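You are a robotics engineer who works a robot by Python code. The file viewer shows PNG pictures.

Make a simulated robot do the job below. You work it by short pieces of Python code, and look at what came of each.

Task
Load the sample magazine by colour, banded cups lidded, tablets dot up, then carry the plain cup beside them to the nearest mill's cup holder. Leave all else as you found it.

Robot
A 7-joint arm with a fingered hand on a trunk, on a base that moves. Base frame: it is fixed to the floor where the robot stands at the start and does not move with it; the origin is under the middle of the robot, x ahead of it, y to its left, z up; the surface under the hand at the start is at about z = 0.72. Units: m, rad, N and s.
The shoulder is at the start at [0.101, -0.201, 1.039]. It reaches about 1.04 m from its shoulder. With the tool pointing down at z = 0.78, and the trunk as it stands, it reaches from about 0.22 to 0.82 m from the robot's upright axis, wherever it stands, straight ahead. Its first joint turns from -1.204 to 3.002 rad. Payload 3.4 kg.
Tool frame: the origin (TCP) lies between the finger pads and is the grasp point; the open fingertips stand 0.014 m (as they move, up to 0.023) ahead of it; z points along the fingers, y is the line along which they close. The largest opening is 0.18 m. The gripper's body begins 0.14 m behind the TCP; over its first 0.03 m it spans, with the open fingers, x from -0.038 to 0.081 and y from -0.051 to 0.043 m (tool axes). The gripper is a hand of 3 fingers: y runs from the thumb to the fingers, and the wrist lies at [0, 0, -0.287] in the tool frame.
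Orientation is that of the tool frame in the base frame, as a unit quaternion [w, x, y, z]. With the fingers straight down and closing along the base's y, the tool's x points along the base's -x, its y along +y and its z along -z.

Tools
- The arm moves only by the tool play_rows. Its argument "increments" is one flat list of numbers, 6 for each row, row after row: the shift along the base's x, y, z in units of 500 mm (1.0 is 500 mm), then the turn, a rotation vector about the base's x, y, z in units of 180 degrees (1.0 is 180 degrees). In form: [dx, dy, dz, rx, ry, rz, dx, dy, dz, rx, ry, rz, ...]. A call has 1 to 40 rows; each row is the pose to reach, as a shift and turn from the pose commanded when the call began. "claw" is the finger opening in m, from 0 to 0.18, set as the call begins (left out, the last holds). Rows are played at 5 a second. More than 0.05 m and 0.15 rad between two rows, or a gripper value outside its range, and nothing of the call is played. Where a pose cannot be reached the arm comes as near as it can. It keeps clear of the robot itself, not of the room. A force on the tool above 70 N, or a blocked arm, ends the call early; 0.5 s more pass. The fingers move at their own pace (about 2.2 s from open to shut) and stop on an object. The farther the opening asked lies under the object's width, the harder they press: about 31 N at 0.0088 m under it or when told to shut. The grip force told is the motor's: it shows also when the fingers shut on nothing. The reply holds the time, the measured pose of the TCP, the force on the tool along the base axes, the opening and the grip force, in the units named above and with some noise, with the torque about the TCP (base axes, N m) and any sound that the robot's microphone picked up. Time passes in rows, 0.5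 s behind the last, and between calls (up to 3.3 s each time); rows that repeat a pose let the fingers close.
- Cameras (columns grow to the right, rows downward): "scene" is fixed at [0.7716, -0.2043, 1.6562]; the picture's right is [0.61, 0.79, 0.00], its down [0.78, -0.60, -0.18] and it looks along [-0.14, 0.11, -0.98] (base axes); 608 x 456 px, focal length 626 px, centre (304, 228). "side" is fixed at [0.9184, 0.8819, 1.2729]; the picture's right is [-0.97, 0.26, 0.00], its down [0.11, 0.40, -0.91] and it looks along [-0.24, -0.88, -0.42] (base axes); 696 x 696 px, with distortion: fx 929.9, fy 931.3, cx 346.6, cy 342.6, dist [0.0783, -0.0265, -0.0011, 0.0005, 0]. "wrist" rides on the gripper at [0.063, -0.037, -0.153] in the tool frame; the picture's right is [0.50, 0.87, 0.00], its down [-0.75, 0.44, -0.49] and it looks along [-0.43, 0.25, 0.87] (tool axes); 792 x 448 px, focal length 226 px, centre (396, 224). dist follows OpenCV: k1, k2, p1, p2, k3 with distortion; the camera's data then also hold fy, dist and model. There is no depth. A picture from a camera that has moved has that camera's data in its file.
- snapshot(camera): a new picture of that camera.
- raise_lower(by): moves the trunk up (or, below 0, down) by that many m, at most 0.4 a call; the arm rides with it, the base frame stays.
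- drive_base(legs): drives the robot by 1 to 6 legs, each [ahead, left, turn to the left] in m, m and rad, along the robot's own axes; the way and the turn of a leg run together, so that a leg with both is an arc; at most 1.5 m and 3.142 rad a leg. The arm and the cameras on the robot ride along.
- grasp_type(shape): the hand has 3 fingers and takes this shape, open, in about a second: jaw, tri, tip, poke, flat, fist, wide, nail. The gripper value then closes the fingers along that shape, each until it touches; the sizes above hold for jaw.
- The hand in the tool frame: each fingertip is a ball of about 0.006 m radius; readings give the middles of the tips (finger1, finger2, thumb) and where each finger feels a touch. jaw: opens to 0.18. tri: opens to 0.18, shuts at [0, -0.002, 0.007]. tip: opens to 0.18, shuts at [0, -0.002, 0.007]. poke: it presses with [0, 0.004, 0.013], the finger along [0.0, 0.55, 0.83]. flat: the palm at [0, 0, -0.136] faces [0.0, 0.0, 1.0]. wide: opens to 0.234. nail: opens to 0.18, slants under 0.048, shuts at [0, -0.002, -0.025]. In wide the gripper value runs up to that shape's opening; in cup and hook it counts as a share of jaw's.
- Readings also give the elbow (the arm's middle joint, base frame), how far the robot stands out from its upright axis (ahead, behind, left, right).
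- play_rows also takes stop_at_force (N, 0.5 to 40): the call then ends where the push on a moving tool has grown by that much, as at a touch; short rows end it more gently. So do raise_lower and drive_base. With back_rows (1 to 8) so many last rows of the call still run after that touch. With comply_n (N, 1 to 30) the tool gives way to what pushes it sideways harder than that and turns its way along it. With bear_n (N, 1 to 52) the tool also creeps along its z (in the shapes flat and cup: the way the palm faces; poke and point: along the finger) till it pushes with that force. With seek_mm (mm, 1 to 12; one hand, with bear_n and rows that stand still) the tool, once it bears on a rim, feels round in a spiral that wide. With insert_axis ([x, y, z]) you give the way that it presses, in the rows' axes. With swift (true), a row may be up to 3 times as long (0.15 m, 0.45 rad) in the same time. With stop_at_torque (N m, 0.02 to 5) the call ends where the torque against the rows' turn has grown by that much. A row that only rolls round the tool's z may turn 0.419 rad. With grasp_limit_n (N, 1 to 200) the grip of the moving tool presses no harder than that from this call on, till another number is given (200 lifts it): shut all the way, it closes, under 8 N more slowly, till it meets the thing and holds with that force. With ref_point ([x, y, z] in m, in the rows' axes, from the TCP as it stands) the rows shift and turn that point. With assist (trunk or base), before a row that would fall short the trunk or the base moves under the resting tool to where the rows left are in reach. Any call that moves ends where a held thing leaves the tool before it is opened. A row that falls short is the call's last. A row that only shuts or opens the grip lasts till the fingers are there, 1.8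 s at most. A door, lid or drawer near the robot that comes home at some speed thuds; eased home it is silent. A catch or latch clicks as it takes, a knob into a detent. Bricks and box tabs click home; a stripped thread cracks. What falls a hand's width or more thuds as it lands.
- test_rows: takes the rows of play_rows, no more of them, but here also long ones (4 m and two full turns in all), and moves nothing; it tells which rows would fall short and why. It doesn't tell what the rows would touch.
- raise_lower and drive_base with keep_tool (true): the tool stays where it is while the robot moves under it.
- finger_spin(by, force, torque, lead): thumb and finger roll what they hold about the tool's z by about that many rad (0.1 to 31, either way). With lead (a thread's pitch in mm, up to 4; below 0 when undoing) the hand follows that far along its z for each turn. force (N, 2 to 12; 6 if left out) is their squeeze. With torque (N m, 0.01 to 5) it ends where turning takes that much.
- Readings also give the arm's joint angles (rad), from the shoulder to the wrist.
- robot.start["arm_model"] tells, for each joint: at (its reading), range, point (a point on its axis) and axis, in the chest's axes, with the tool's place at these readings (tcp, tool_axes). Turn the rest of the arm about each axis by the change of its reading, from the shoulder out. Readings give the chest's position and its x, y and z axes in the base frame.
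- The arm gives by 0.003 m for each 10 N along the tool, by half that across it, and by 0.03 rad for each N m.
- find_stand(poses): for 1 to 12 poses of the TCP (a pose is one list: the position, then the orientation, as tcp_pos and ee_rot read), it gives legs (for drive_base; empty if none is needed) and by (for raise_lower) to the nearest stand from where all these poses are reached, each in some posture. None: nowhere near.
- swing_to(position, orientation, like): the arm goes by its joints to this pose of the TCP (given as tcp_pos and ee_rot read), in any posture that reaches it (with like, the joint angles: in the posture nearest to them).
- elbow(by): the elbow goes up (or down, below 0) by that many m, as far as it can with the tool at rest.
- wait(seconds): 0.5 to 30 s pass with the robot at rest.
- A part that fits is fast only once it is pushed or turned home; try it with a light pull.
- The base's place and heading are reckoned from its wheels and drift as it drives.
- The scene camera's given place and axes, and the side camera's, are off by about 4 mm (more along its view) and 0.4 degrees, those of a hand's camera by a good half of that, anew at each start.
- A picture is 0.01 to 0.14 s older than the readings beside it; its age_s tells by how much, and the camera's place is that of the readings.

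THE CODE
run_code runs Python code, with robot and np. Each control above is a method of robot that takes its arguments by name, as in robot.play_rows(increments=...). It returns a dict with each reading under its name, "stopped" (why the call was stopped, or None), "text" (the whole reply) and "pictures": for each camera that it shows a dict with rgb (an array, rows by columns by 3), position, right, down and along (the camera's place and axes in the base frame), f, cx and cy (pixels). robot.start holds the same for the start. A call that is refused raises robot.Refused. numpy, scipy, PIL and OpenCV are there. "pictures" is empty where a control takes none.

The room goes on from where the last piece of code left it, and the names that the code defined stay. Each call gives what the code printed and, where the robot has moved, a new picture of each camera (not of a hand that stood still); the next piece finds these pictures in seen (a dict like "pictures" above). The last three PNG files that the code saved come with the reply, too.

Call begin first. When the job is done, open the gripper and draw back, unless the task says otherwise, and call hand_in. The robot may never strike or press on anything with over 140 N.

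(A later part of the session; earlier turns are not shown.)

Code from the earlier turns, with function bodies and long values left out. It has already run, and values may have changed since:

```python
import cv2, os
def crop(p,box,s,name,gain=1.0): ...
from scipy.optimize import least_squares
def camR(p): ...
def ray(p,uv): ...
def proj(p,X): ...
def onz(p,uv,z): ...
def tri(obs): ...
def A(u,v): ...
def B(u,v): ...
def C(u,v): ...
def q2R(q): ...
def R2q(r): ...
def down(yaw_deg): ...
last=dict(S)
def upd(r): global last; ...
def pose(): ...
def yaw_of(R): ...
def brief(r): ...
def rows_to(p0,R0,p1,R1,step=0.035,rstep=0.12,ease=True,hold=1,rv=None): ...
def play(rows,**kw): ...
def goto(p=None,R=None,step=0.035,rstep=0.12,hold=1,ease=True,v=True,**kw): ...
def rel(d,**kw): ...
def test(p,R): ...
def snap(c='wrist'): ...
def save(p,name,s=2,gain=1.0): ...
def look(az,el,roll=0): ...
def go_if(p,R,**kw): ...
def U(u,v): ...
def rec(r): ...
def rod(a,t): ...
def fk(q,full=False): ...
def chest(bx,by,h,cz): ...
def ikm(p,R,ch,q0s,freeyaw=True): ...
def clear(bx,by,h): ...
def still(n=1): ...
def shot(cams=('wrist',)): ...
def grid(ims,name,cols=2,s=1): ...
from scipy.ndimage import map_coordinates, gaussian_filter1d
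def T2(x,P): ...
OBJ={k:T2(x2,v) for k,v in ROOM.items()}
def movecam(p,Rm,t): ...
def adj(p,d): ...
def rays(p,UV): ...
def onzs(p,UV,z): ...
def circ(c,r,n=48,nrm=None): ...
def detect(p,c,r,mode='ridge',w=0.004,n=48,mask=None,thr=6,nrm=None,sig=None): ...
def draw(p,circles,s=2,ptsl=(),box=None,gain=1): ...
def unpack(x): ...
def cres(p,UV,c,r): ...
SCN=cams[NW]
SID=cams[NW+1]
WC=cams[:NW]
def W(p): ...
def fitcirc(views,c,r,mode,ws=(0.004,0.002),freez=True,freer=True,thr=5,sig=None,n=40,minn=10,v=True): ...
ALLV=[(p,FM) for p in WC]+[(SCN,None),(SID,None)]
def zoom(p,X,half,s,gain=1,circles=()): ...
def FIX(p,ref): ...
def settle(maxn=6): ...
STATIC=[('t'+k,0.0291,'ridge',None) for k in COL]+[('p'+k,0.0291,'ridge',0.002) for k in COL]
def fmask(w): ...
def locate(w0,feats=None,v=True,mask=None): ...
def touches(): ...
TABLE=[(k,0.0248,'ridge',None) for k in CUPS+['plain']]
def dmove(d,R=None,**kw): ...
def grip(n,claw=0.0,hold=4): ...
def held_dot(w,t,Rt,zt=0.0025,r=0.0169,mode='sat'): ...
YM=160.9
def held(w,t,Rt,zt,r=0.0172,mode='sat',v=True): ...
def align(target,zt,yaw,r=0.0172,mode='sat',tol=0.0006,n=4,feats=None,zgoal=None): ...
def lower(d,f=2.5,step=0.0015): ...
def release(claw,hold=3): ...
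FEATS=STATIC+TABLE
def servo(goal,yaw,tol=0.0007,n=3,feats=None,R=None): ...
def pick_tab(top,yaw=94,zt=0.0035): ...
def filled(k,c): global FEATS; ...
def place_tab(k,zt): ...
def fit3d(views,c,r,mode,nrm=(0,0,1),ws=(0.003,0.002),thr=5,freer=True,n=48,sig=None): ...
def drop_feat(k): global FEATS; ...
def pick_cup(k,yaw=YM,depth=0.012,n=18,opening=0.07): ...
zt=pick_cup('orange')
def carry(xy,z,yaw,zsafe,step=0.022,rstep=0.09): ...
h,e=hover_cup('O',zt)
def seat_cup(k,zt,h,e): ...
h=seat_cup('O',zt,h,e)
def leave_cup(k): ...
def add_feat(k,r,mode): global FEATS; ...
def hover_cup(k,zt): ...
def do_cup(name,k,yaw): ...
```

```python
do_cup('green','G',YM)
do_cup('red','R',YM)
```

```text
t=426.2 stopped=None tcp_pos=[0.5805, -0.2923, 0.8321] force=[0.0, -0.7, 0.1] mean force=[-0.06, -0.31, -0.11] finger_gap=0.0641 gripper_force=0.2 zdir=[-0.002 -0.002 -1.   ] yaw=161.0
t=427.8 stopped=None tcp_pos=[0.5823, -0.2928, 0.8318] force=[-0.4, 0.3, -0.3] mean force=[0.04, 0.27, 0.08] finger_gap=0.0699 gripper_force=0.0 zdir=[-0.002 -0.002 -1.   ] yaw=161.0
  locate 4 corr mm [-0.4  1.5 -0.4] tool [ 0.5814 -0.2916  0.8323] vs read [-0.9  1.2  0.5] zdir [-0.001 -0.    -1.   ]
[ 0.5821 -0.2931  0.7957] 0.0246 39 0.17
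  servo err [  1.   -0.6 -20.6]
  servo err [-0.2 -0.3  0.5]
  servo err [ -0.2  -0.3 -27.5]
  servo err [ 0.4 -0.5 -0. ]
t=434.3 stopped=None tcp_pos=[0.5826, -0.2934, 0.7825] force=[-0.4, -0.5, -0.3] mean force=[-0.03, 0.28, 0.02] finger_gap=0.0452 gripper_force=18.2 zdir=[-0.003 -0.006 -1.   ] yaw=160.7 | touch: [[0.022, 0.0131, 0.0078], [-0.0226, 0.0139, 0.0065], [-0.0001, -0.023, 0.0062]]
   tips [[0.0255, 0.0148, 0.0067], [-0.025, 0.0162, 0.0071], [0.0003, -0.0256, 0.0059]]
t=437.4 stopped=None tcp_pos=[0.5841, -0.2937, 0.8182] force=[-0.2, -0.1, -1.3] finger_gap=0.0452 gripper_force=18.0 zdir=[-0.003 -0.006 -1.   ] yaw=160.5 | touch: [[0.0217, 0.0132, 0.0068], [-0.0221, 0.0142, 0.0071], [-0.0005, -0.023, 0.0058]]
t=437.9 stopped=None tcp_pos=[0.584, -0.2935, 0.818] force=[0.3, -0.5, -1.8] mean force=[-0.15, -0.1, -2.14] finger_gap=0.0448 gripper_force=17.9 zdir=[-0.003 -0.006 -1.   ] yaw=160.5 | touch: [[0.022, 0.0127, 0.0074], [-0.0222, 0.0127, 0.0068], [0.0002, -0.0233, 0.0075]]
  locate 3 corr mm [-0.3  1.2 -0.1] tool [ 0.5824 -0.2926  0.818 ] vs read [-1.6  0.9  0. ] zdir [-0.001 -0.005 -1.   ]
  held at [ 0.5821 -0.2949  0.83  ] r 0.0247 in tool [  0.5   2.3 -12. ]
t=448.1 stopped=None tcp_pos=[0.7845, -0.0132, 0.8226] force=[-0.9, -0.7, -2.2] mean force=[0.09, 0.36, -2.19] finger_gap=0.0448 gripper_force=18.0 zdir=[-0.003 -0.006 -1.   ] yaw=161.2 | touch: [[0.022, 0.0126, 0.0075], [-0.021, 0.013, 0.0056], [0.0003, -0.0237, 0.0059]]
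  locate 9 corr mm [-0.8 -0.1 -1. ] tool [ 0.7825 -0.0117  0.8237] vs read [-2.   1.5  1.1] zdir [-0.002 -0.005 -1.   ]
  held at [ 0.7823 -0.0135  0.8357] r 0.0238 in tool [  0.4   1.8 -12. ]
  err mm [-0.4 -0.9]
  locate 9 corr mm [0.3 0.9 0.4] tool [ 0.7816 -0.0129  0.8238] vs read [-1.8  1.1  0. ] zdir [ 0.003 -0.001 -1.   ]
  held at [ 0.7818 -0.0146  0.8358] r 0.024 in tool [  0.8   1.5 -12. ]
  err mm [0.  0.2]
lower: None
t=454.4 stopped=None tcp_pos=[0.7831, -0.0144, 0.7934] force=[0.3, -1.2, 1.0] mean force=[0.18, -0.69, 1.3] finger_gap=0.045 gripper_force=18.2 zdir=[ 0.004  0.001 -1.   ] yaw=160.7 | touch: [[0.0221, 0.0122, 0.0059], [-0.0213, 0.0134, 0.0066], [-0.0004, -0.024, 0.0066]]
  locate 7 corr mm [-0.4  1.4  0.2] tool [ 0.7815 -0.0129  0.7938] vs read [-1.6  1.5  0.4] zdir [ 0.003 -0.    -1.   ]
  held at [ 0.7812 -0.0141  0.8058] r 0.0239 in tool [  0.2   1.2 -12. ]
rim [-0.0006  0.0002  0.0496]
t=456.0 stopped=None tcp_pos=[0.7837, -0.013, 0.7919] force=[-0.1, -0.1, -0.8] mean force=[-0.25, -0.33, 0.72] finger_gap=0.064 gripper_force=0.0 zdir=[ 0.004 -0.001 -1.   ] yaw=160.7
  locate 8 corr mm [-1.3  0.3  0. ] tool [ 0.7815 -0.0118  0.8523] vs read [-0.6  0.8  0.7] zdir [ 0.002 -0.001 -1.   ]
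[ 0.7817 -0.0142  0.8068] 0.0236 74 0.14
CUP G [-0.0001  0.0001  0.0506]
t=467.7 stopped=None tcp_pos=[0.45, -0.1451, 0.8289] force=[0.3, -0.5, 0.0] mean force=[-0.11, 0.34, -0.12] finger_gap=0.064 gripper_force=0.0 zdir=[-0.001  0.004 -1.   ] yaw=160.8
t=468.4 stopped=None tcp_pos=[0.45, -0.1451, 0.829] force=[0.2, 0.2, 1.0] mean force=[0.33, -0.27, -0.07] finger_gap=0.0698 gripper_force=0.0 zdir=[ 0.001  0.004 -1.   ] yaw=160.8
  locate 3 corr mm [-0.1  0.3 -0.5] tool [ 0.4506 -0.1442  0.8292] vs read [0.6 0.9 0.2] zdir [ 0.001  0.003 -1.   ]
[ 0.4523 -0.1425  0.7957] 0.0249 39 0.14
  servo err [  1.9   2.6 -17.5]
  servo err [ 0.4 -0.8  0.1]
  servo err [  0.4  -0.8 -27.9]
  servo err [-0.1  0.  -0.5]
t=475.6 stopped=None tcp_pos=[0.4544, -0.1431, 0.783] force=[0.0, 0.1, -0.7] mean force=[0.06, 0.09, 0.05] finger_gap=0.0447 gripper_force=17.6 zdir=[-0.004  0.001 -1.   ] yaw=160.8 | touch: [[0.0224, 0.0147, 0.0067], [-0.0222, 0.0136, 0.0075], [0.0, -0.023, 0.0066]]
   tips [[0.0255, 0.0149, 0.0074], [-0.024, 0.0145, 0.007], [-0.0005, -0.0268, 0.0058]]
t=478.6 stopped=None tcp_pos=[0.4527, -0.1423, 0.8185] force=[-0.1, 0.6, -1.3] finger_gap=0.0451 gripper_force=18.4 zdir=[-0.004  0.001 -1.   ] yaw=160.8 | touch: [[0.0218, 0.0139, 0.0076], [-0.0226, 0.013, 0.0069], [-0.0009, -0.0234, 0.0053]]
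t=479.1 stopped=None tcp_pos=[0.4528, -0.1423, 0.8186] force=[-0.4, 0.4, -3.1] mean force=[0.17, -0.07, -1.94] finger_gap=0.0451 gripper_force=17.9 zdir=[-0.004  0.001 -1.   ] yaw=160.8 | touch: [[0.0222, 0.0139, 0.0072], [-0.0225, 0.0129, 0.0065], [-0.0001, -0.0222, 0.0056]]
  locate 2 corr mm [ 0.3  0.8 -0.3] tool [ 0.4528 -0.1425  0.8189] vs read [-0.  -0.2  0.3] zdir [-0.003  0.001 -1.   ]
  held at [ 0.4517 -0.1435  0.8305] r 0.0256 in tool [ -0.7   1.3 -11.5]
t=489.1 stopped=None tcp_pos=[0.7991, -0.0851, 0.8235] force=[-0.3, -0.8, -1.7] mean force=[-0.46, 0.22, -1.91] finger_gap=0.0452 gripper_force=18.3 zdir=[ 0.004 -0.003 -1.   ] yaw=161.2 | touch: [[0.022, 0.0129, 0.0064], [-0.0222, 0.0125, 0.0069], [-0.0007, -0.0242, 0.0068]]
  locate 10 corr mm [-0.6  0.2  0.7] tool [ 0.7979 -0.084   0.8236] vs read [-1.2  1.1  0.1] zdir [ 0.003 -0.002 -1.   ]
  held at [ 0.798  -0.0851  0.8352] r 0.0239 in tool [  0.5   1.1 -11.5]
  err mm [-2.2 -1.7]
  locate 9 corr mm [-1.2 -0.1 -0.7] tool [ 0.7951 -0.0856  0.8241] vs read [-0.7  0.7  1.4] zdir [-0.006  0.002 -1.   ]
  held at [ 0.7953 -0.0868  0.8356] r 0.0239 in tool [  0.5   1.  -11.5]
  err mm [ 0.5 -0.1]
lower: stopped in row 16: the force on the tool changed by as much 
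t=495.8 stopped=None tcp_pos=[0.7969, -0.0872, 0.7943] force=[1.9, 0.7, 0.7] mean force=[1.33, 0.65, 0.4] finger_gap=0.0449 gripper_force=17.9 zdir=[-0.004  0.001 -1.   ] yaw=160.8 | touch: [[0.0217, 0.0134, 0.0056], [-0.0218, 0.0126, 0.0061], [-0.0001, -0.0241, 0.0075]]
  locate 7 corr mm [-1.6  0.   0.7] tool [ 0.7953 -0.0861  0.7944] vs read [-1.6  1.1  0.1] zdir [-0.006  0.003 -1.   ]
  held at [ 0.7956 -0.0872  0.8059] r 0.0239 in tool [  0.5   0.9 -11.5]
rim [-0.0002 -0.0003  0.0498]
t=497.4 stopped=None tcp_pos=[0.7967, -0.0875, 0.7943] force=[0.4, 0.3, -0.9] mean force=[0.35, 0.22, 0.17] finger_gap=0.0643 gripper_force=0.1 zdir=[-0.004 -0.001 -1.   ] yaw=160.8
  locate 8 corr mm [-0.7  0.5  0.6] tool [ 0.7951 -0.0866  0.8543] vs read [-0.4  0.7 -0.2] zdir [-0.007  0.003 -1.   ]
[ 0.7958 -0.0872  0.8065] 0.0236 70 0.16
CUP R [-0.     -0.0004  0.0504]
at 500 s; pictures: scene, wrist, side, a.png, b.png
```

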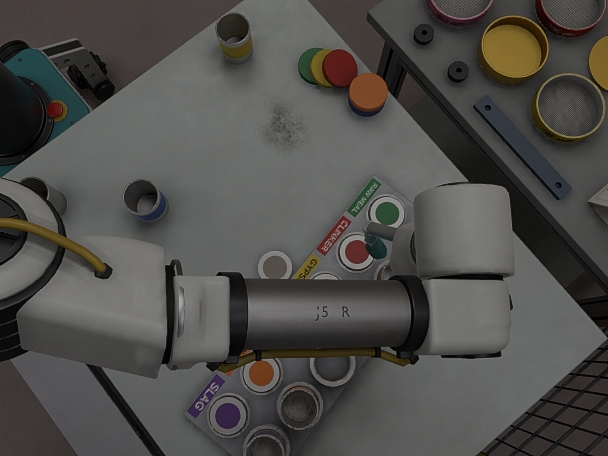

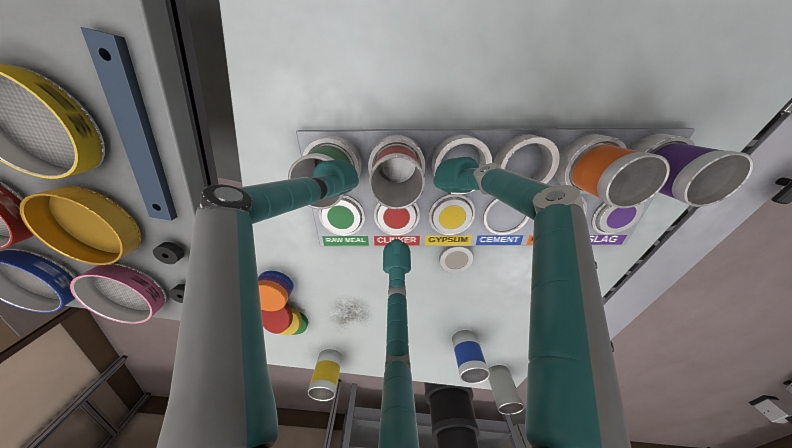

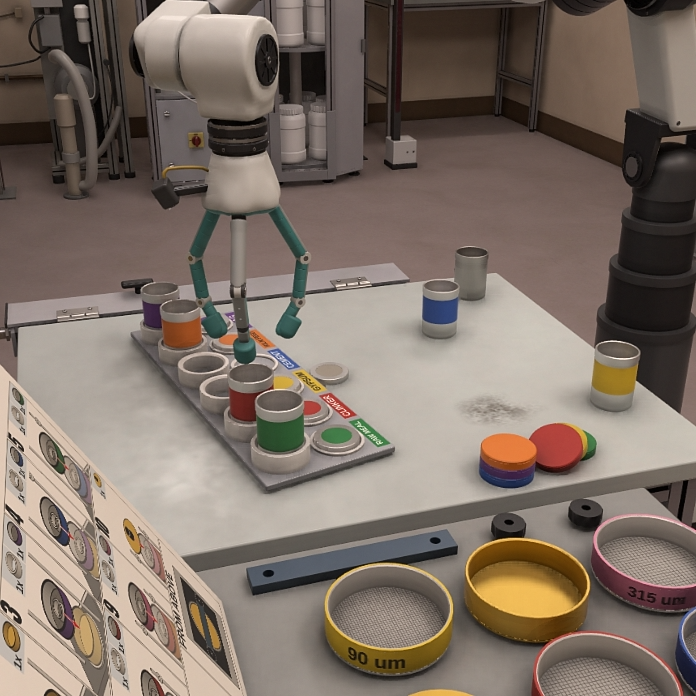

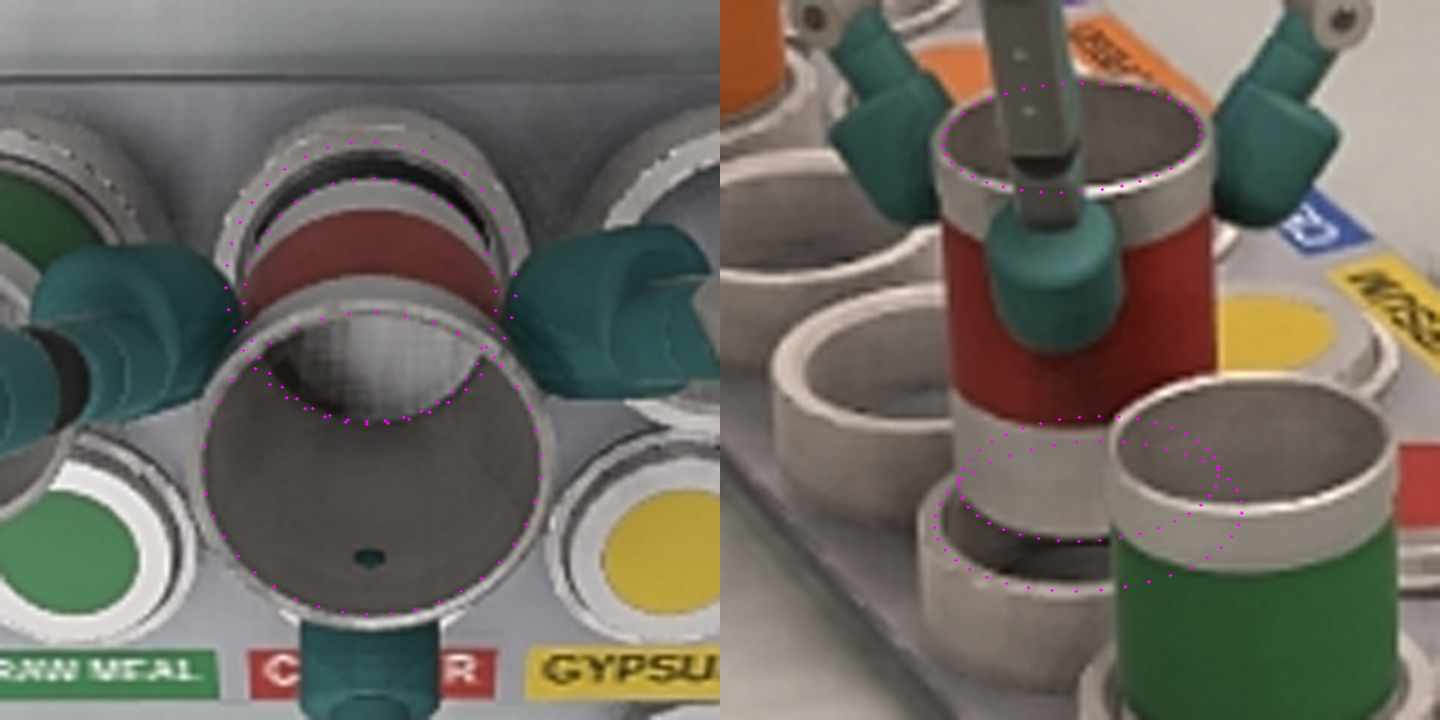

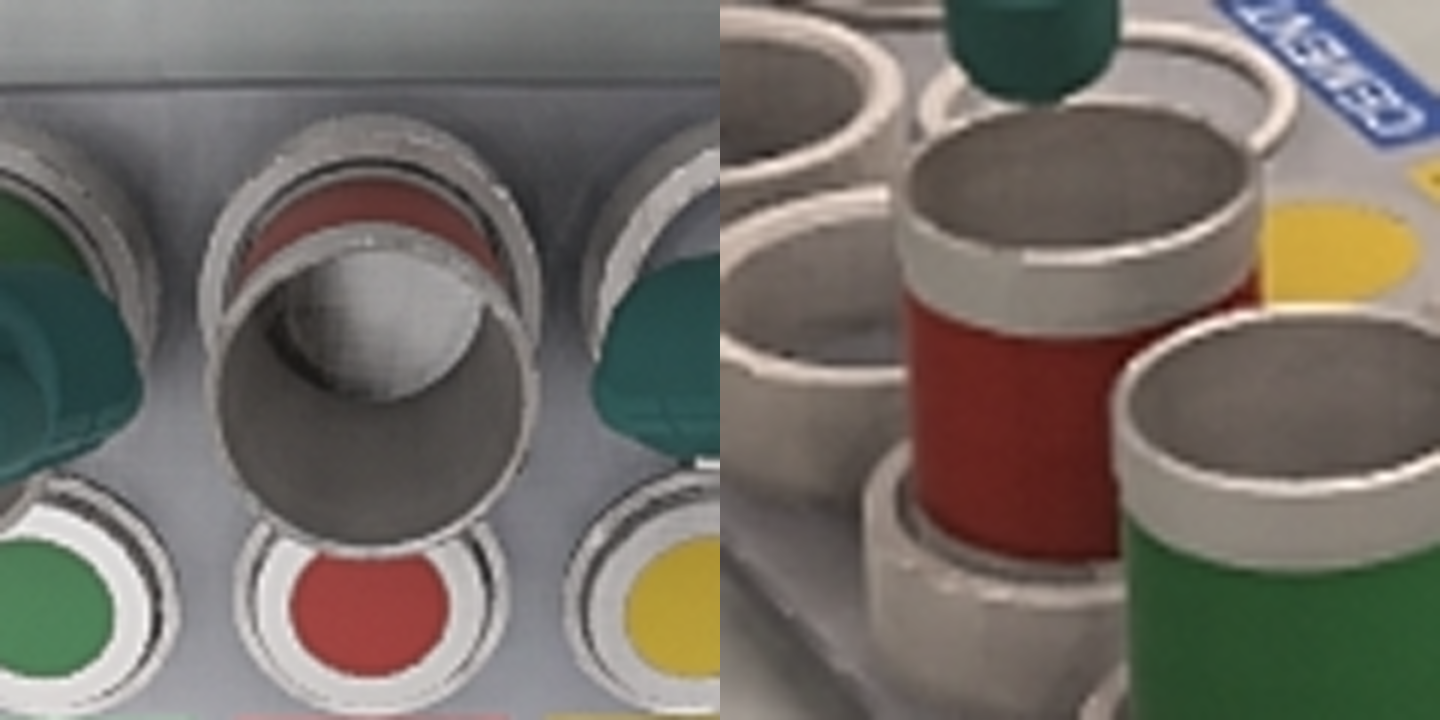

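```python
def leave_cup(k):
    T=OBJ['p'+k]
    release(0.059)
    dmove([0,0,0.06],step=0.012,v=False); settle()
    drop_feat('p'+k)
    w,t,Rt=locate(snap()); s_=FIX(snap('side'),SID)
    res=fitcirc([(w,fmask(w)),(s_,fmask(s_))],np.r_[T[:2],0.8063],0.0236,'out',ws=(0.002,0.0015)); print('CUP',k,res[0]-T); OBJ['c'+k]=res[0]
    grid([zoom(w,T+[0,0,0.03],60,6),zoom(s_,T+[0,0,0.02],45,8)],'b.png')
do_cup('yellow','Y',YM)
do_cup('blue','B',YM)
```

```text
t=508.6 stopped=None tcp_pos=[0.3614, -0.0252, 0.8302] force=[-0.3, -0.7, -0.5] mean force=[-0.12, -0.11, -0.05] finger_gap=0.0643 gripper_force=0.1 zdir=[ 0.007  0.003 -1.   ] yaw=160.8
t=509.4 stopped=None tcp_pos=[0.3615, -0.0252, 0.8302] force=[0.0, 0.1, 0.2] mean force=[0.03, -0.33, -0.16] finger_gap=0.0701 gripper_force=0.1 zdir=[ 0.007  0.003 -1.   ] yaw=160.8
  locate 3 corr mm [-0.3  0.2 -0.1] tool [ 0.3607 -0.0254  0.83  ] vs read [-0.8 -0.2 -0.2] zdir [ 0.007  0.002 -1.   ]
[ 0.3595 -0.0248  0.7957] 0.0253 41 0.32
  servo err [ -0.8   1.6 -18.3]
  servo err [ 0.3 -1.1 -0.7]
  servo err [  0.3  -1.1 -28.7]
  servo err [-1.   0.7 -0.2]
t=516.7 stopped=None tcp_pos=[0.3617, -0.0258, 0.7823] force=[-0.4, 0.7, -0.4] mean force=[-0.35, -0.09, 0.11] finger_gap=0.0487 gripper_force=17.9 zdir=[ 0.     0.002 -1.   ] yaw=161.2 | touch: [[0.022, 0.0135, 0.007], [-0.0225, 0.0116, 0.0071], [0.0005, -0.0242, 0.0055]]
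   tips [[0.0249, 0.0151, 0.0054], [-0.0252, 0.014, 0.0068], [-0.0003, -0.0281, 0.0059]]
t=519.6 stopped=None tcp_pos=[0.3609, -0.025, 0.8181] force=[-0.3, -0.8, -1.9] finger_gap=0.0471 gripper_force=18.1 zdir=[-0.001  0.004 -1.   ] yaw=161.2 | touch: [[0.0232, 0.0131, 0.0065], [-0.0213, 0.0121, 0.007], [0.0004, -0.0246, 0.0057]]
t=520.1 stopped=None tcp_pos=[0.3611, -0.0249, 0.8181] force=[-0.9, -0.3, -1.5] mean force=[-0.08, 0.04, -2.06] finger_gap=0.0471 gripper_force=17.9 zdir=[ 0.     0.002 -1.   ] yaw=161.2 | touch: [[0.0217, 0.0129, 0.0059], [-0.0212, 0.012, 0.0071], [0.0006, -0.0257, 0.0065]]
  locate 1 corr mm [ 0.5  0.1 -0.5] tool [ 0.3612 -0.0242  0.8185] vs read [0.1 0.7 0.4] zdir [ 0.001  0.004 -1.   ]
  held at [ 0.362  -0.0251  0.8303] r 0.0248 in tool [  1.1   0.5 -11.8]
t=531.0 stopped=None tcp_pos=[0.811, -0.1591, 0.8249] force=[-0.3, -0.6, -2.5] mean force=[0.25, 0.09, -2.25] finger_gap=0.0473 gripper_force=18.3 zdir=[-0.    -0.002 -1.   ] yaw=160.7 | touch: [[0.0218, 0.0125, 0.0061], [-0.0224, 0.0115, 0.0062], [0.0005, -0.0245, 0.0059]]
  locate 10 corr mm [-0.3  0.2 -0.8] tool [ 0.8101 -0.1581  0.8249] vs read [-0.9  1.   0. ] zdir [-0.002  0.    -1.   ]
  held at [ 0.8108 -0.1587  0.8367] r 0.0238 in tool [  0.8   0.3 -11.8]
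  err mm [-1.  -0.8]
  locate 8 corr mm [-0.8  0.1  0.1] tool [ 0.8089 -0.1589  0.8241] vs read [-0.9  0.6 -0.3] zdir [-0.009  0.004 -1.   ]
  held at [ 0.8097 -0.1595  0.8358] r 0.0238 in tool [  0.8   0.3 -11.8]
  err mm [0.1 0. ]
lower: None
t=538.2 stopped=None tcp_pos=[0.8097, -0.1599, 0.7935] force=[-0.2, -0.8, 2.6] mean force=[0.15, -0.01, 2.38] finger_gap=0.0476 gripper_force=18.1 zdir=[-0.006  0.003 -1.   ] yaw=161.1 | touch: [[0.0217, 0.0127, 0.007], [-0.0222, 0.0114, 0.0054], [-0.0005, -0.0251, 0.0058]]
  locate 7 corr mm [-1.6 -0.9  0.6] tool [ 0.8086 -0.1592  0.794 ] vs read [-1.1  0.7  0.5] zdir [-0.006  0.003 -1.   ]
  held at [ 0.8093 -0.1598  0.8057] r 0.0239 in tool [  0.8   0.3 -11.8]
rim [-0.0005 -0.0003  0.0497]
t=540.6 stopped=None tcp_pos=[0.8102, -0.1595, 0.7939] force=[0.3, 0.0, 0.1] mean force=[-0.12, -0.2, 0.07] finger_gap=0.0581 gripper_force=0.1 zdir=[-0.008  0.003 -1.   ] yaw=161.0
  locate 8 corr mm [-0.3  0.   0.2] tool [ 0.809  -0.1595  0.8517] vs read [-1.1  1.5  0.6] zdir [-0.008  0.002 -1.   ]
[ 0.8094 -0.1594  0.8068] 0.0237 73 0.2
CUP Y [-0.0004  0.0001  0.0507]
t=551.7 stopped=None tcp_pos=[0.4734, -0.2851, 0.8302] force=[-0.1, -0.6, -0.2] mean force=[-0.21, -0.09, -0.39] finger_gap=0.0579 gripper_force=0.1 zdir=[-0.004  0.003 -1.   ] yaw=160.5
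t=552.7 stopped=None tcp_pos=[0.4735, -0.2851, 0.8302] force=[0.0, -0.3, -0.3] mean force=[-0.35, -0.07, -0.01] finger_gap=0.0688 gripper_force=0.0 zdir=[-0.004  0.003 -1.   ] yaw=160.5
  locate 2 corr mm [0.3 0.2 0.3] tool [ 0.4732 -0.284   0.8304] vs read [-0.3  1.1  0.2] zdir [-0.004  0.002 -1.   ]
[ 0.4734 -0.2867  0.7957] 0.0246 40 0.19
  servo err [  0.6  -1.8 -18.7]
  servo err [0.1 0.3 0. ]
  servo err [  0.    0.3 -28. ]
  servo err [-0.6 -0.9  0.3]
t=559.3 stopped=None tcp_pos=[0.4743, -0.2861, 0.7831] force=[-0.9, 0.5, -0.3] mean force=[0.04, -0.13, 0.06] finger_gap=0.045 gripper_force=17.5 zdir=[-0.003 -0.004 -1.   ] yaw=160.8 | touch: [[0.0227, 0.0131, 0.0076], [-0.0229, 0.0141, 0.0076], [-0.0004, -0.023, 0.0055]]
   tips [[0.0249, 0.0152, 0.0073], [-0.0266, 0.015, 0.0064], [0.0003, -0.026, 0.0061]]
t=562.6 stopped=None tcp_pos=[0.4735, -0.2869, 0.8188] force=[-0.4, -0.1, -1.3] finger_gap=0.0449 gripper_force=17.7 zdir=[-0.002 -0.002 -1.   ] yaw=160.8 | touch: [[0.0221, 0.0131, 0.0068], [-0.0232, 0.0136, 0.0073], [0.0003, -0.0235, 0.0057]]
t=563.6 stopped=None tcp_pos=[0.4736, -0.2866, 0.8185] force=[-0.5, 0.2, -1.7] mean force=[-0.11, 0.01, -1.9] finger_gap=0.0449 gripper_force=17.8 zdir=[-0.002 -0.002 -1.   ] yaw=160.8 | touch: [[0.0217, 0.0135, 0.0069], [-0.0234, 0.0145, 0.007], [0.0, -0.0233, 0.0062]]
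  locate 1 corr mm [ 0.1  0.6 -0.3] tool [ 0.4733 -0.2862  0.8177] vs read [-0.3  0.4 -0.8] zdir [-0.001 -0.003 -1.   ]
  held at [ 0.4719 -0.2888  0.8299] r 0.0247 in tool [ -0.5   3.  -12.2]
t=573.5 stopped=None tcp_pos=[0.8269, -0.2304, 0.825] force=[0.1, 0.4, -2.3] mean force=[-0.22, -0.12, -1.76] finger_gap=0.0441 gripper_force=18.4 zdir=[ 0.  0. -1.] yaw=161.2 | touch: [[0.0218, 0.0129, 0.0071], [-0.0226, 0.0142, 0.0067], [-0.0001, -0.0227, 0.0069]]
  locate 7 corr mm [-0.8  0.  -0.3] tool [ 0.8256 -0.2304  0.8242] vs read [-1.3  0.  -0.8] zdir [ 0.     0.002 -1.   ]
  held at [ 0.8244 -0.2326  0.8364] r 0.0239 in tool [ -0.4   2.4 -12.3]
  err mm [-0.5  0.5]
lower: None
t=578.0 stopped=None tcp_pos=[0.8272, -0.232, 0.7923] force=[-0.5, -0.2, 3.0] mean force=[-0.41, 0.1, 2.9] finger_gap=0.0444 gripper_force=18.2 zdir=[ 0.  0. -1.] yaw=161.2 | touch: [[0.0213, 0.0133, 0.0078], [-0.0222, 0.0136, 0.0071], [0.0002, -0.0224, 0.0077]]
  locate 7 corr mm [0.4 1.2 0.8] tool [ 0.8254 -0.2305  0.7926] vs read [-1.8  1.5  0.3] zdir [-0.     0.002 -1.   ]
  held at [ 0.824  -0.2325  0.8049] r 0.024 in tool [ -0.6   2.3 -12.3]
rim [ 0.0002 -0.0004  0.0487]
t=580.4 stopped=None tcp_pos=[0.8254, -0.2313, 0.793] force=[0.0, -0.3, 0.1] mean force=[0.08, -0.32, 0.14] finger_gap=0.0591 gripper_force=0.2 zdir=[ 0.  0. -1.] yaw=161.2
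  locate 8 corr mm [-0.6 -0.3  1.3] tool [ 0.8244 -0.231   0.8507] vs read [-1.2  1.3 -0.5] zdir [-0.001  0.001 -1.   ]
[ 0.8246 -0.2319  0.8065] 0.0236 74 0.12
CUP B [0.0007 0.0002 0.0503]
at 583 s; pictures: scene, wrist, side, a.png, b.png
```

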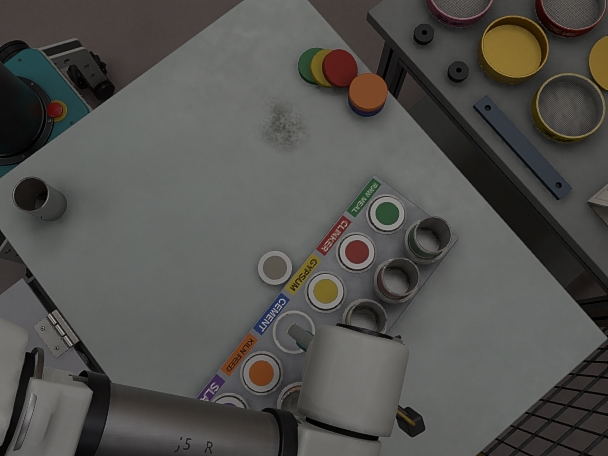

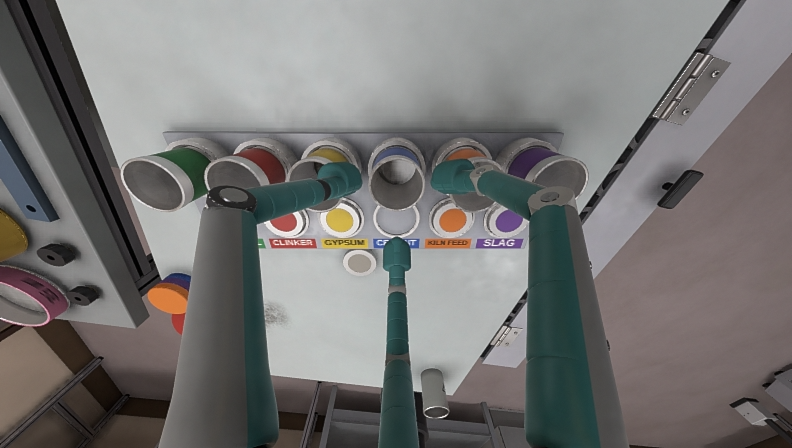

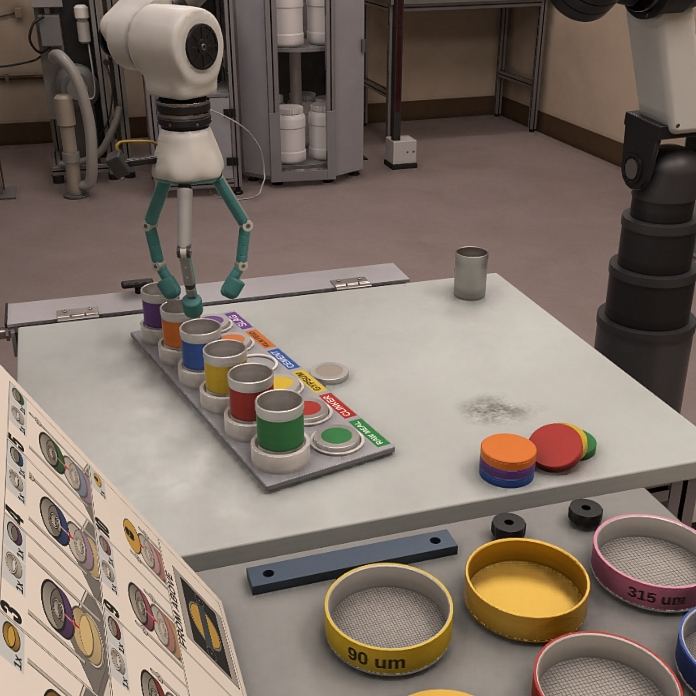

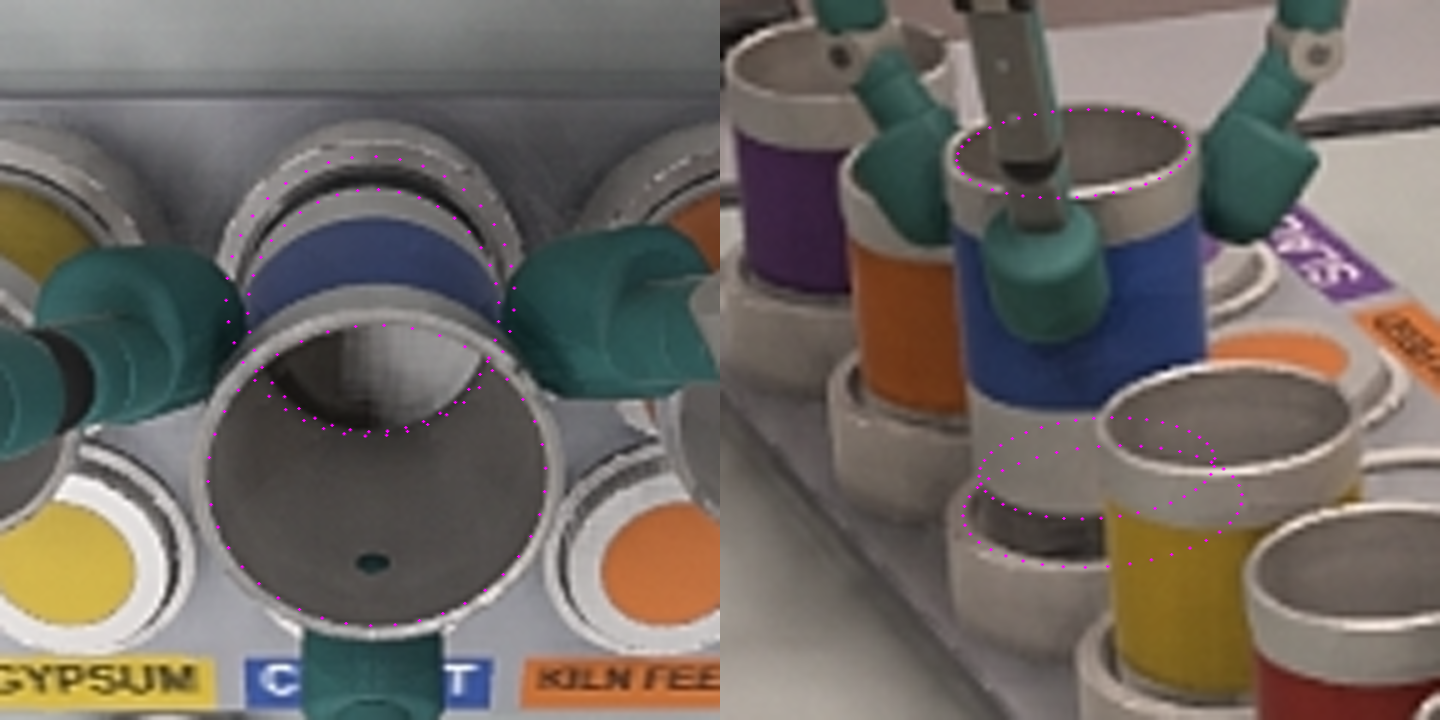

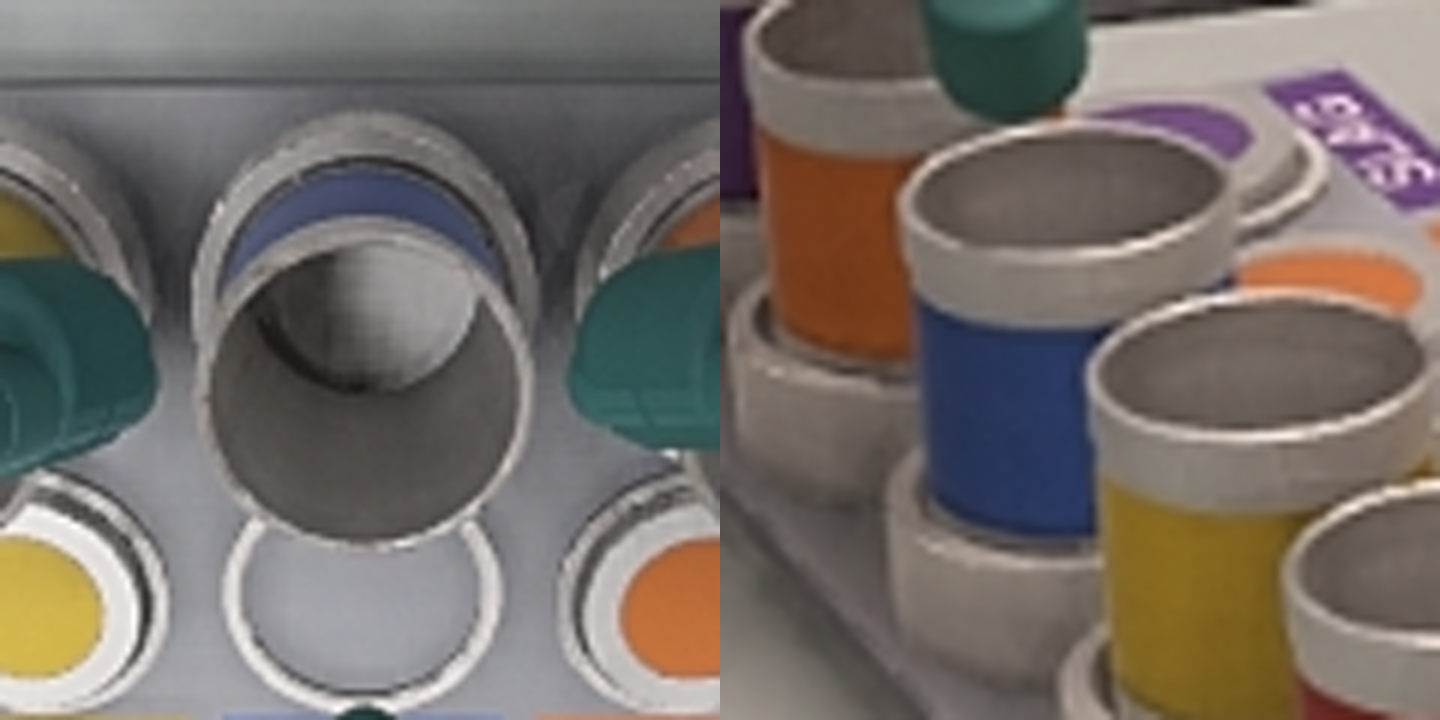

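```python
_detect=detect
def detect(p,c,r,mode='ridge',w=0.004,n=48,mask=None,thr=6,nrm=None,sig=None):
    if mode!='any': return _detect(p,c,r,mode,w,n,mask,thr,nrm,sig)
    im=p['rgb'].astype(np.float32); H,W_=im.shape[:2]
    rs=np.linspace(r-w-0.003,r+w+0.003,81)
    P=np.stack([circ(c,x,n,nrm) for x in rs],1); UV=proj(p,P.reshape(-1,3)).reshape(n,81,2); out=[]
    for i in range(n):
        uv=UV[i]
        if uv.min()<1 or uv[:,0].max()>W_-2 or uv[:,1].max()>H-2: continue
        if mask is not None and mask[uv[:,1].astype(int),uv[:,0].astype(int)].any(): continue
        ppx=80/np.linalg.norm(uv[-1]-uv[0])
        s=np.sqrt(sum((gaussian_filter1d(map_coordinates(im[...,k],[uv[:,1],uv[:,0]],order=1),0.6*ppx,order=1,mode='nearest')*ppx)**2 for k in range(3)))
        ok=np.abs(rs-r)<=w; j=np.argmax(np.where(ok,s,-1e9))
        if s[j]>thr and ok[j-1] and ok[j+1]: out.append(uv[j])
    return np.array(out).reshape(-1,2)
LV=[]
carry([0.55,0.0],0.87,YM,0.87); release(0.16,1)
for pp,yw in (([0.53,0.0,0.80],100),([0.50,0.05,0.80],160),([0.46,0.06,0.80],250),([0.43,0.03,0.80],20)):
    if go_if(pp,down(yw),v=False):
        settle(); w,t,Rt=locate(snap(),FEATS); LV.append(w)
s_=FIX(snap('side'),SID)
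X=[0.505,0.07,0.745]
grid([zoom(v_,X,90,4) for v_ in LV],'a.png')
```

```text
t=589.7 stopped=None tcp_pos=[0.5507, 0.002, 0.8687] force=[-0.5, 0.2, 0.2] mean force=[0.28, 0.16, 0.1] finger_gap=0.0589 gripper_force=0.1 zdir=[-0.002 -0.002 -1.   ] yaw=160.7
t=591.1 stopped=None tcp_pos=[0.5507, 0.0019, 0.8687] force=[-0.2, 0.1, 0.1] mean force=[-0.06, -0.34, -0.09] finger_gap=0.1609 gripper_force=0.0 zdir=[-0.002 -0.002 -1.   ] yaw=160.7
  locate 0 corr mm [0. 0. 0.] tool [ 0.5285 -0.0004  0.8012] vs read [ 0.9 -0.3  0.3] zdir [ 0.004  0.001 -1.   ]
  locate 0 corr mm [0. 0. 0.] tool [0.5007 0.0515 0.8002] vs read [-0.6  0.5 -0.9] zdir [ 0.004  0.002 -1.   ]
  locate 5 corr mm [ 0.1 -0.8 -0.7] tool [0.4586 0.0587 0.7998] vs read [-1.5 -0.2  1. ] zdir [-0.002 -0.002 -1.   ]
NOT REACHED would fall short: row 17 (row 17: joint 7 at its end (1 is at the shoulder); short by 0.003 m and 0.122 rad; another posture of the arm reaches the last pose; with assist the robot looks for a place from which the rows are in reach)
fingertips at the last pose, as now bent (base frame): [[0.346, 0.045, 0.793], [0.486, 0.096, 0.792], [0.46, -0.051, 0.793]]
at 602 s; pictures: scene, wrist, side, a.png
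```

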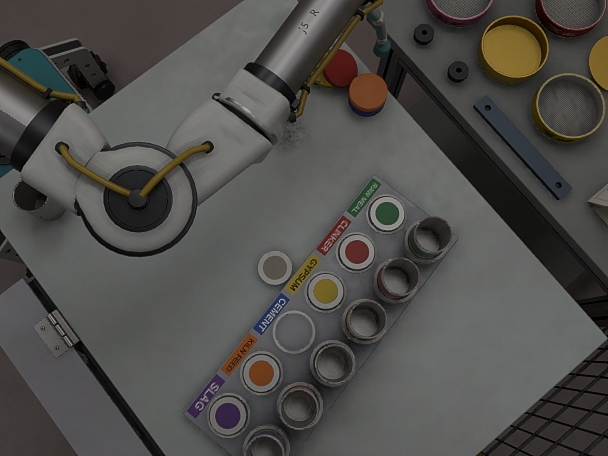

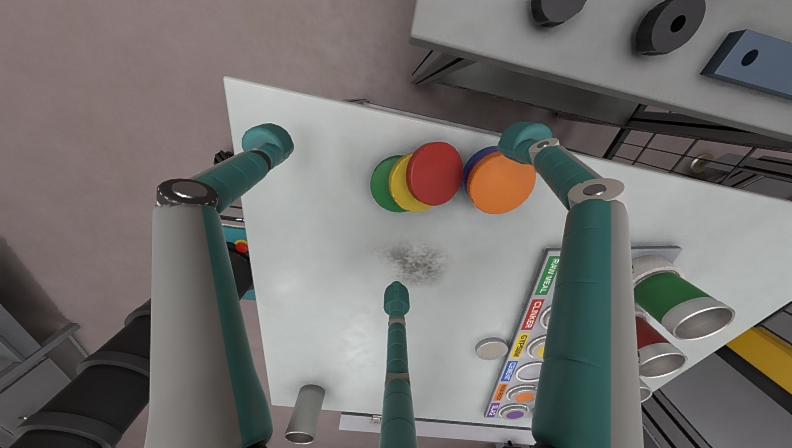

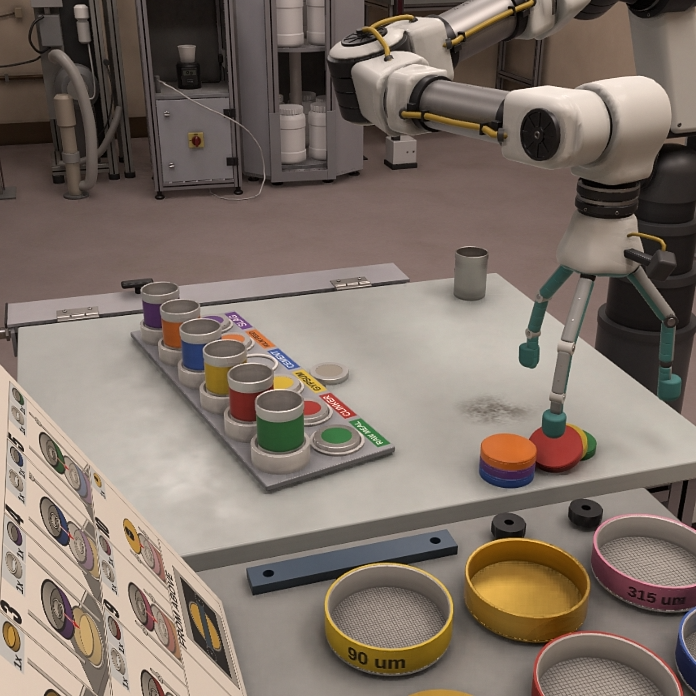

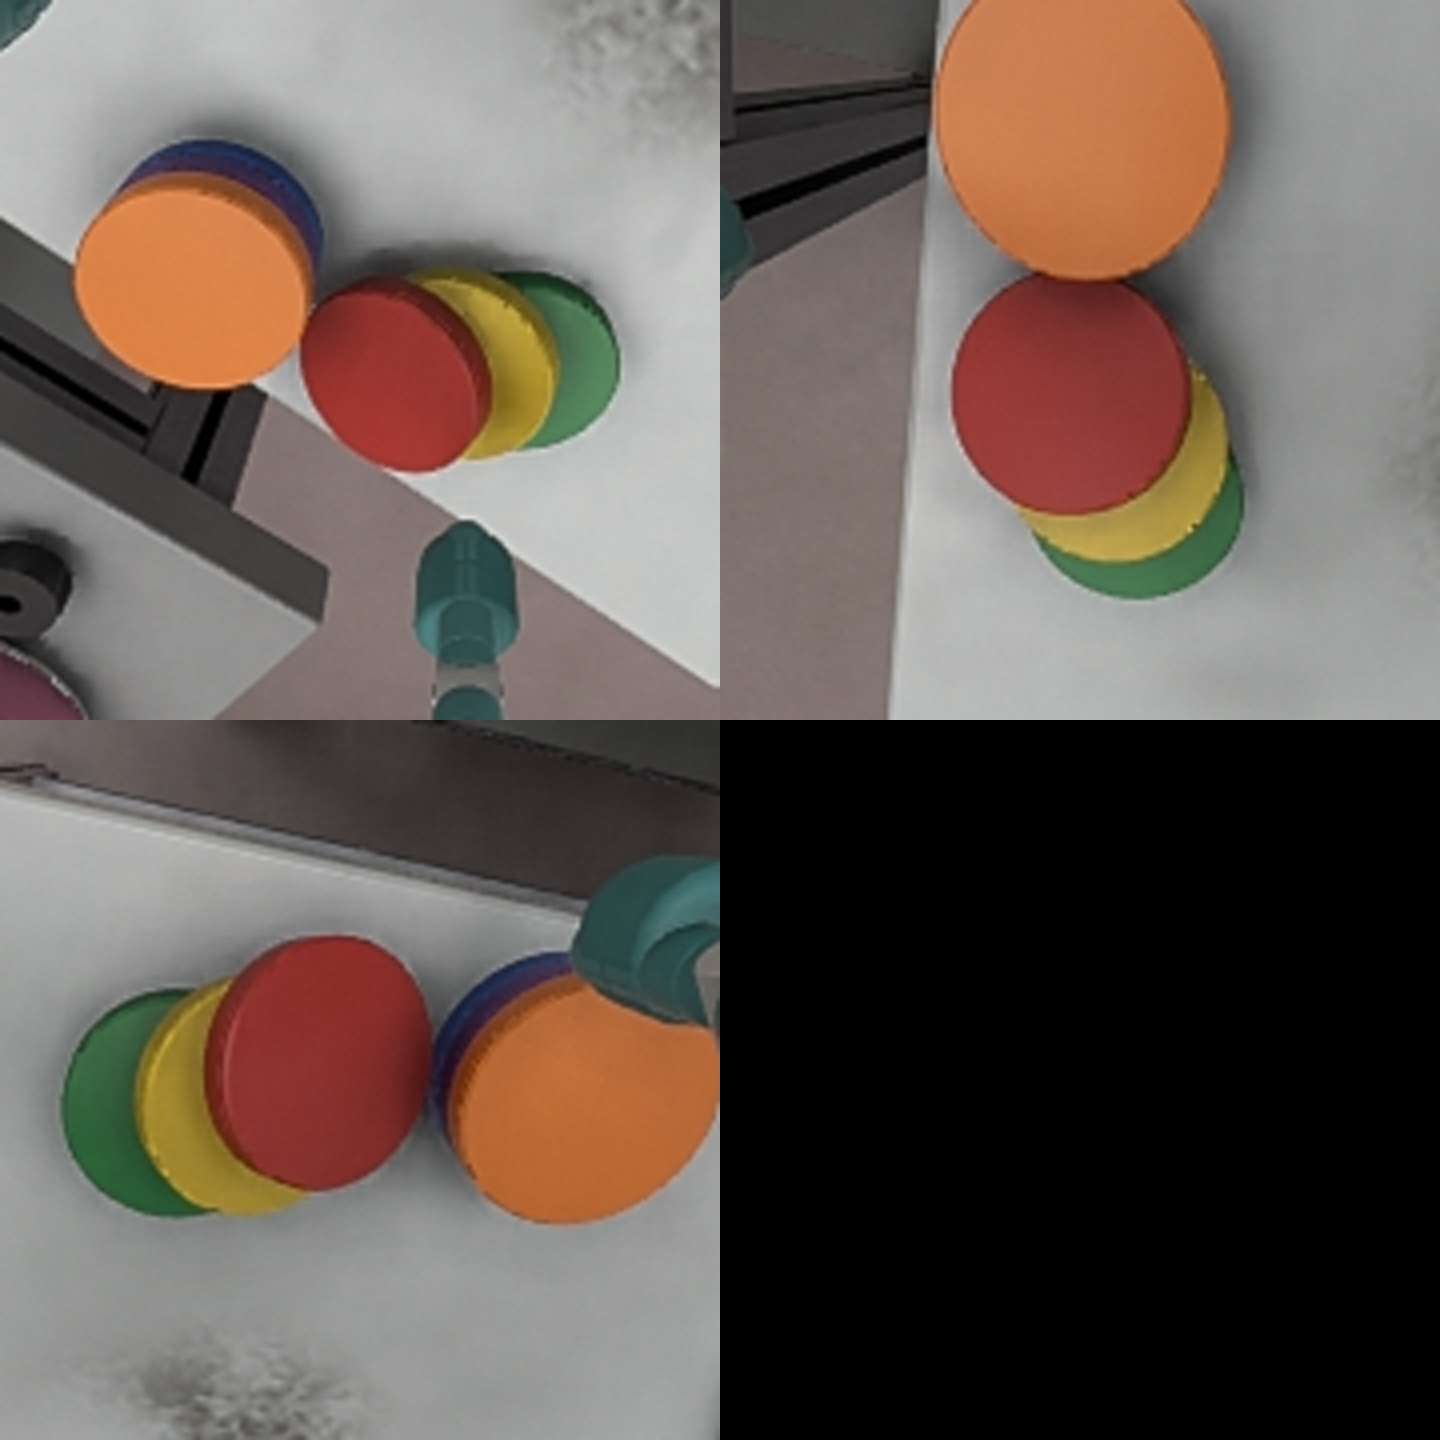

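```python
from scipy.spatial import ConvexHull
HUE={'O':(8,17),'R':(-6,5),'Y':(20,32),'G':(55,82),'B':(104,120),'P':(126,152)}
def cmask(p,k):
    hsv=cv2.cvtColor(p['rgb'],cv2.COLOR_RGB2HSV).astype(int); lo,hi=HUE[k]
    h=hsv[...,0]; h=np.where(h>170,h-180,h)
    return ((h>=lo)&(h<=hi)&(hsv[...,1]>85)&(hsv[...,2]>25)).astype(np.uint8)
def hull(p,c,n,r,H):
    uv=proj(p,np.r_[circ(c,r-0.0005,48,n),circ(c-n*0.0006,r,48,n),circ(c-n*H,r,48,n)]); return ConvexHull(uv)
def outline(p,k,c,n,r,H,margin,mask=None):
    m=cmask(p,k); m=cv2.morphologyEx(m,cv2.MORPH_CLOSE,np.ones((3,3),np.uint8))
    cs,_=cv2.findContours(m,cv2.RETR_EXTERNAL,cv2.CHAIN_APPROX_NONE)
    if not cs: return np.zeros((0,2))
    P=np.concatenate([x[:,0] for x in cs]).astype(float); E=hull(p,c,n,r,H).equations
    sd=P@E[:,:2].T+E[:,2]; j=sd.argmax(1); d=sd.max(1); ok=np.abs(d)<margin; P=P[ok]; N=E[j[ok],:2]
    im=p['rgb'].astype(np.float32); ts=np.linspace(-3,3,31); out=[]
    for q,nn in zip(P,N):
        if q.min()<4 or q[0]>im.shape[1]-5 or q[1]>im.shape[0]-5: continue
        if mask is not None and mask[int(q[1]),int(q[0])]: continue
        uv=q+ts[:,None]*nn
        s=sum(gaussian_filter1d(map_coordinates(im[...,a],[uv[:,1],uv[:,0]],order=1),3,order=1,mode='nearest')**2 for a in range(3))
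        i=8+np.argmax(s[8:26]); out.append(uv[i])
    return np.array(out).reshape(-1,2)
def fitcyl(views,k,c,n=(0,0,1),r=0.029,H=0.0107,free='xyznrH',margins=(6,2.5,1.5),v=True):
    c=np.array(c,float);n=np.array(n,float);n/=np.linalg.norm(n)
    x0=np.r_[c,n[:2]/n[2],r,H]; fr=np.array(['x' in free,'y' in free,'z' in free,'n' in free,'n' in free,'r' in free,'H' in free])
    def un(x):
        n=np.r_[x[3:5],1]; return x[:3],n/np.linalg.norm(n),x[5],x[6]
    for mg in margins:
        D=[(p,outline(p,k,*un(x0),mg,m)) for p,m in views]; D=[(p,d) for p,d in D if len(d)>15]
        def f(y):
            x=x0.copy();x[fr]=y; o=[]
            for p,d in D:
                E=hull(p,*un(x)).equations; o.append((d@E[:,:2].T+E[:,2]).max(1))
            return np.concatenate(o)
        s=least_squares(f,x0[fr],loss='cauchy',f_scale=max(0.4,mg/4),x_scale=np.array([1e-3]*3+[.02]*2+[1e-3]*2)[fr],diff_step=None); x0[fr]=s.x
    c,n,r,H=un(x0)
    if v: print(k,c,'n',np.round(n,3),'tilt',round(np.degrees(np.arccos(n[2])),1),'az',round(np.degrees(np.arctan2(n[1],n[0])),0),'r',round(r,4),'H',round(H,4),[len(d) for p,d in D],np.round(np.median(np.abs(s.fun)),2))
    return c,n,r,H
s0=FIX(s_,SID)
VV=[(v_,fmask(v_)) for v_ in LV]+[(SCN,None),(SID,None),(WC[7],None),(WC[8],None)]
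LO=fitcyl([(v_,fmask(v_)) for v_ in LV]+[(s0,None),(FIX(seen['scene'],SCN),None)],'O',[0.555,0.0755,0.7562])
LR=fitcyl(VV,'R',[0.494,0.071,0.746],n=(0.4,0.2,0.9))
LY=fitcyl(VV,'Y',LR[0]+[-0.019,-0.011,-0.001],n=LR[1],r=LR[2],H=LR[3],free='xyzn',margins=(5,2.5,1.5))
LG=fitcyl(VV,'G',[0.457,0.047,0.735],r=LR[2],H=LR[3],free='xyz',margins=(5,2.5,1.5))
cs=[]
for c,n,r,H in (LO,LR,LY,LG): cs+=[(c,r,n),(c-n*H,r,n)]
grid([zoom(v_,X,90,4,circles=cs) for v_ in LV]+[zoom(SID,X,72,5,circles=cs)],'a.png')
```

```text
O [0.5554 0.0766 0.7558] n [0.024 0.044 0.999] tilt 2.9 az 61.0 r 0.0292 H 0.0121 [158, 221, 138, 99, 108] 0.3
R [0.497  0.0727 0.7462] n [0.385 0.251 0.888] tilt 27.4 az 33.0 r 0.0293 H 0.0101 [103, 91, 128, 54, 96, 89, 66] 0.2
Y [0.4833 0.0625 0.7425] n [0.247 0.339 0.908] tilt 24.8 az 54.0 r 0.0293 H 0.0101 [44, 78, 87, 58, 41, 67, 46] 0.38
G [0.4635 0.0507 0.7337] n [0. 0. 1.] tilt 0.0 az 0.0 r 0.0293 H 0.0101 [35, 79, 27, 19, 20] 0.15
at 602 s; pictures: a.png
```

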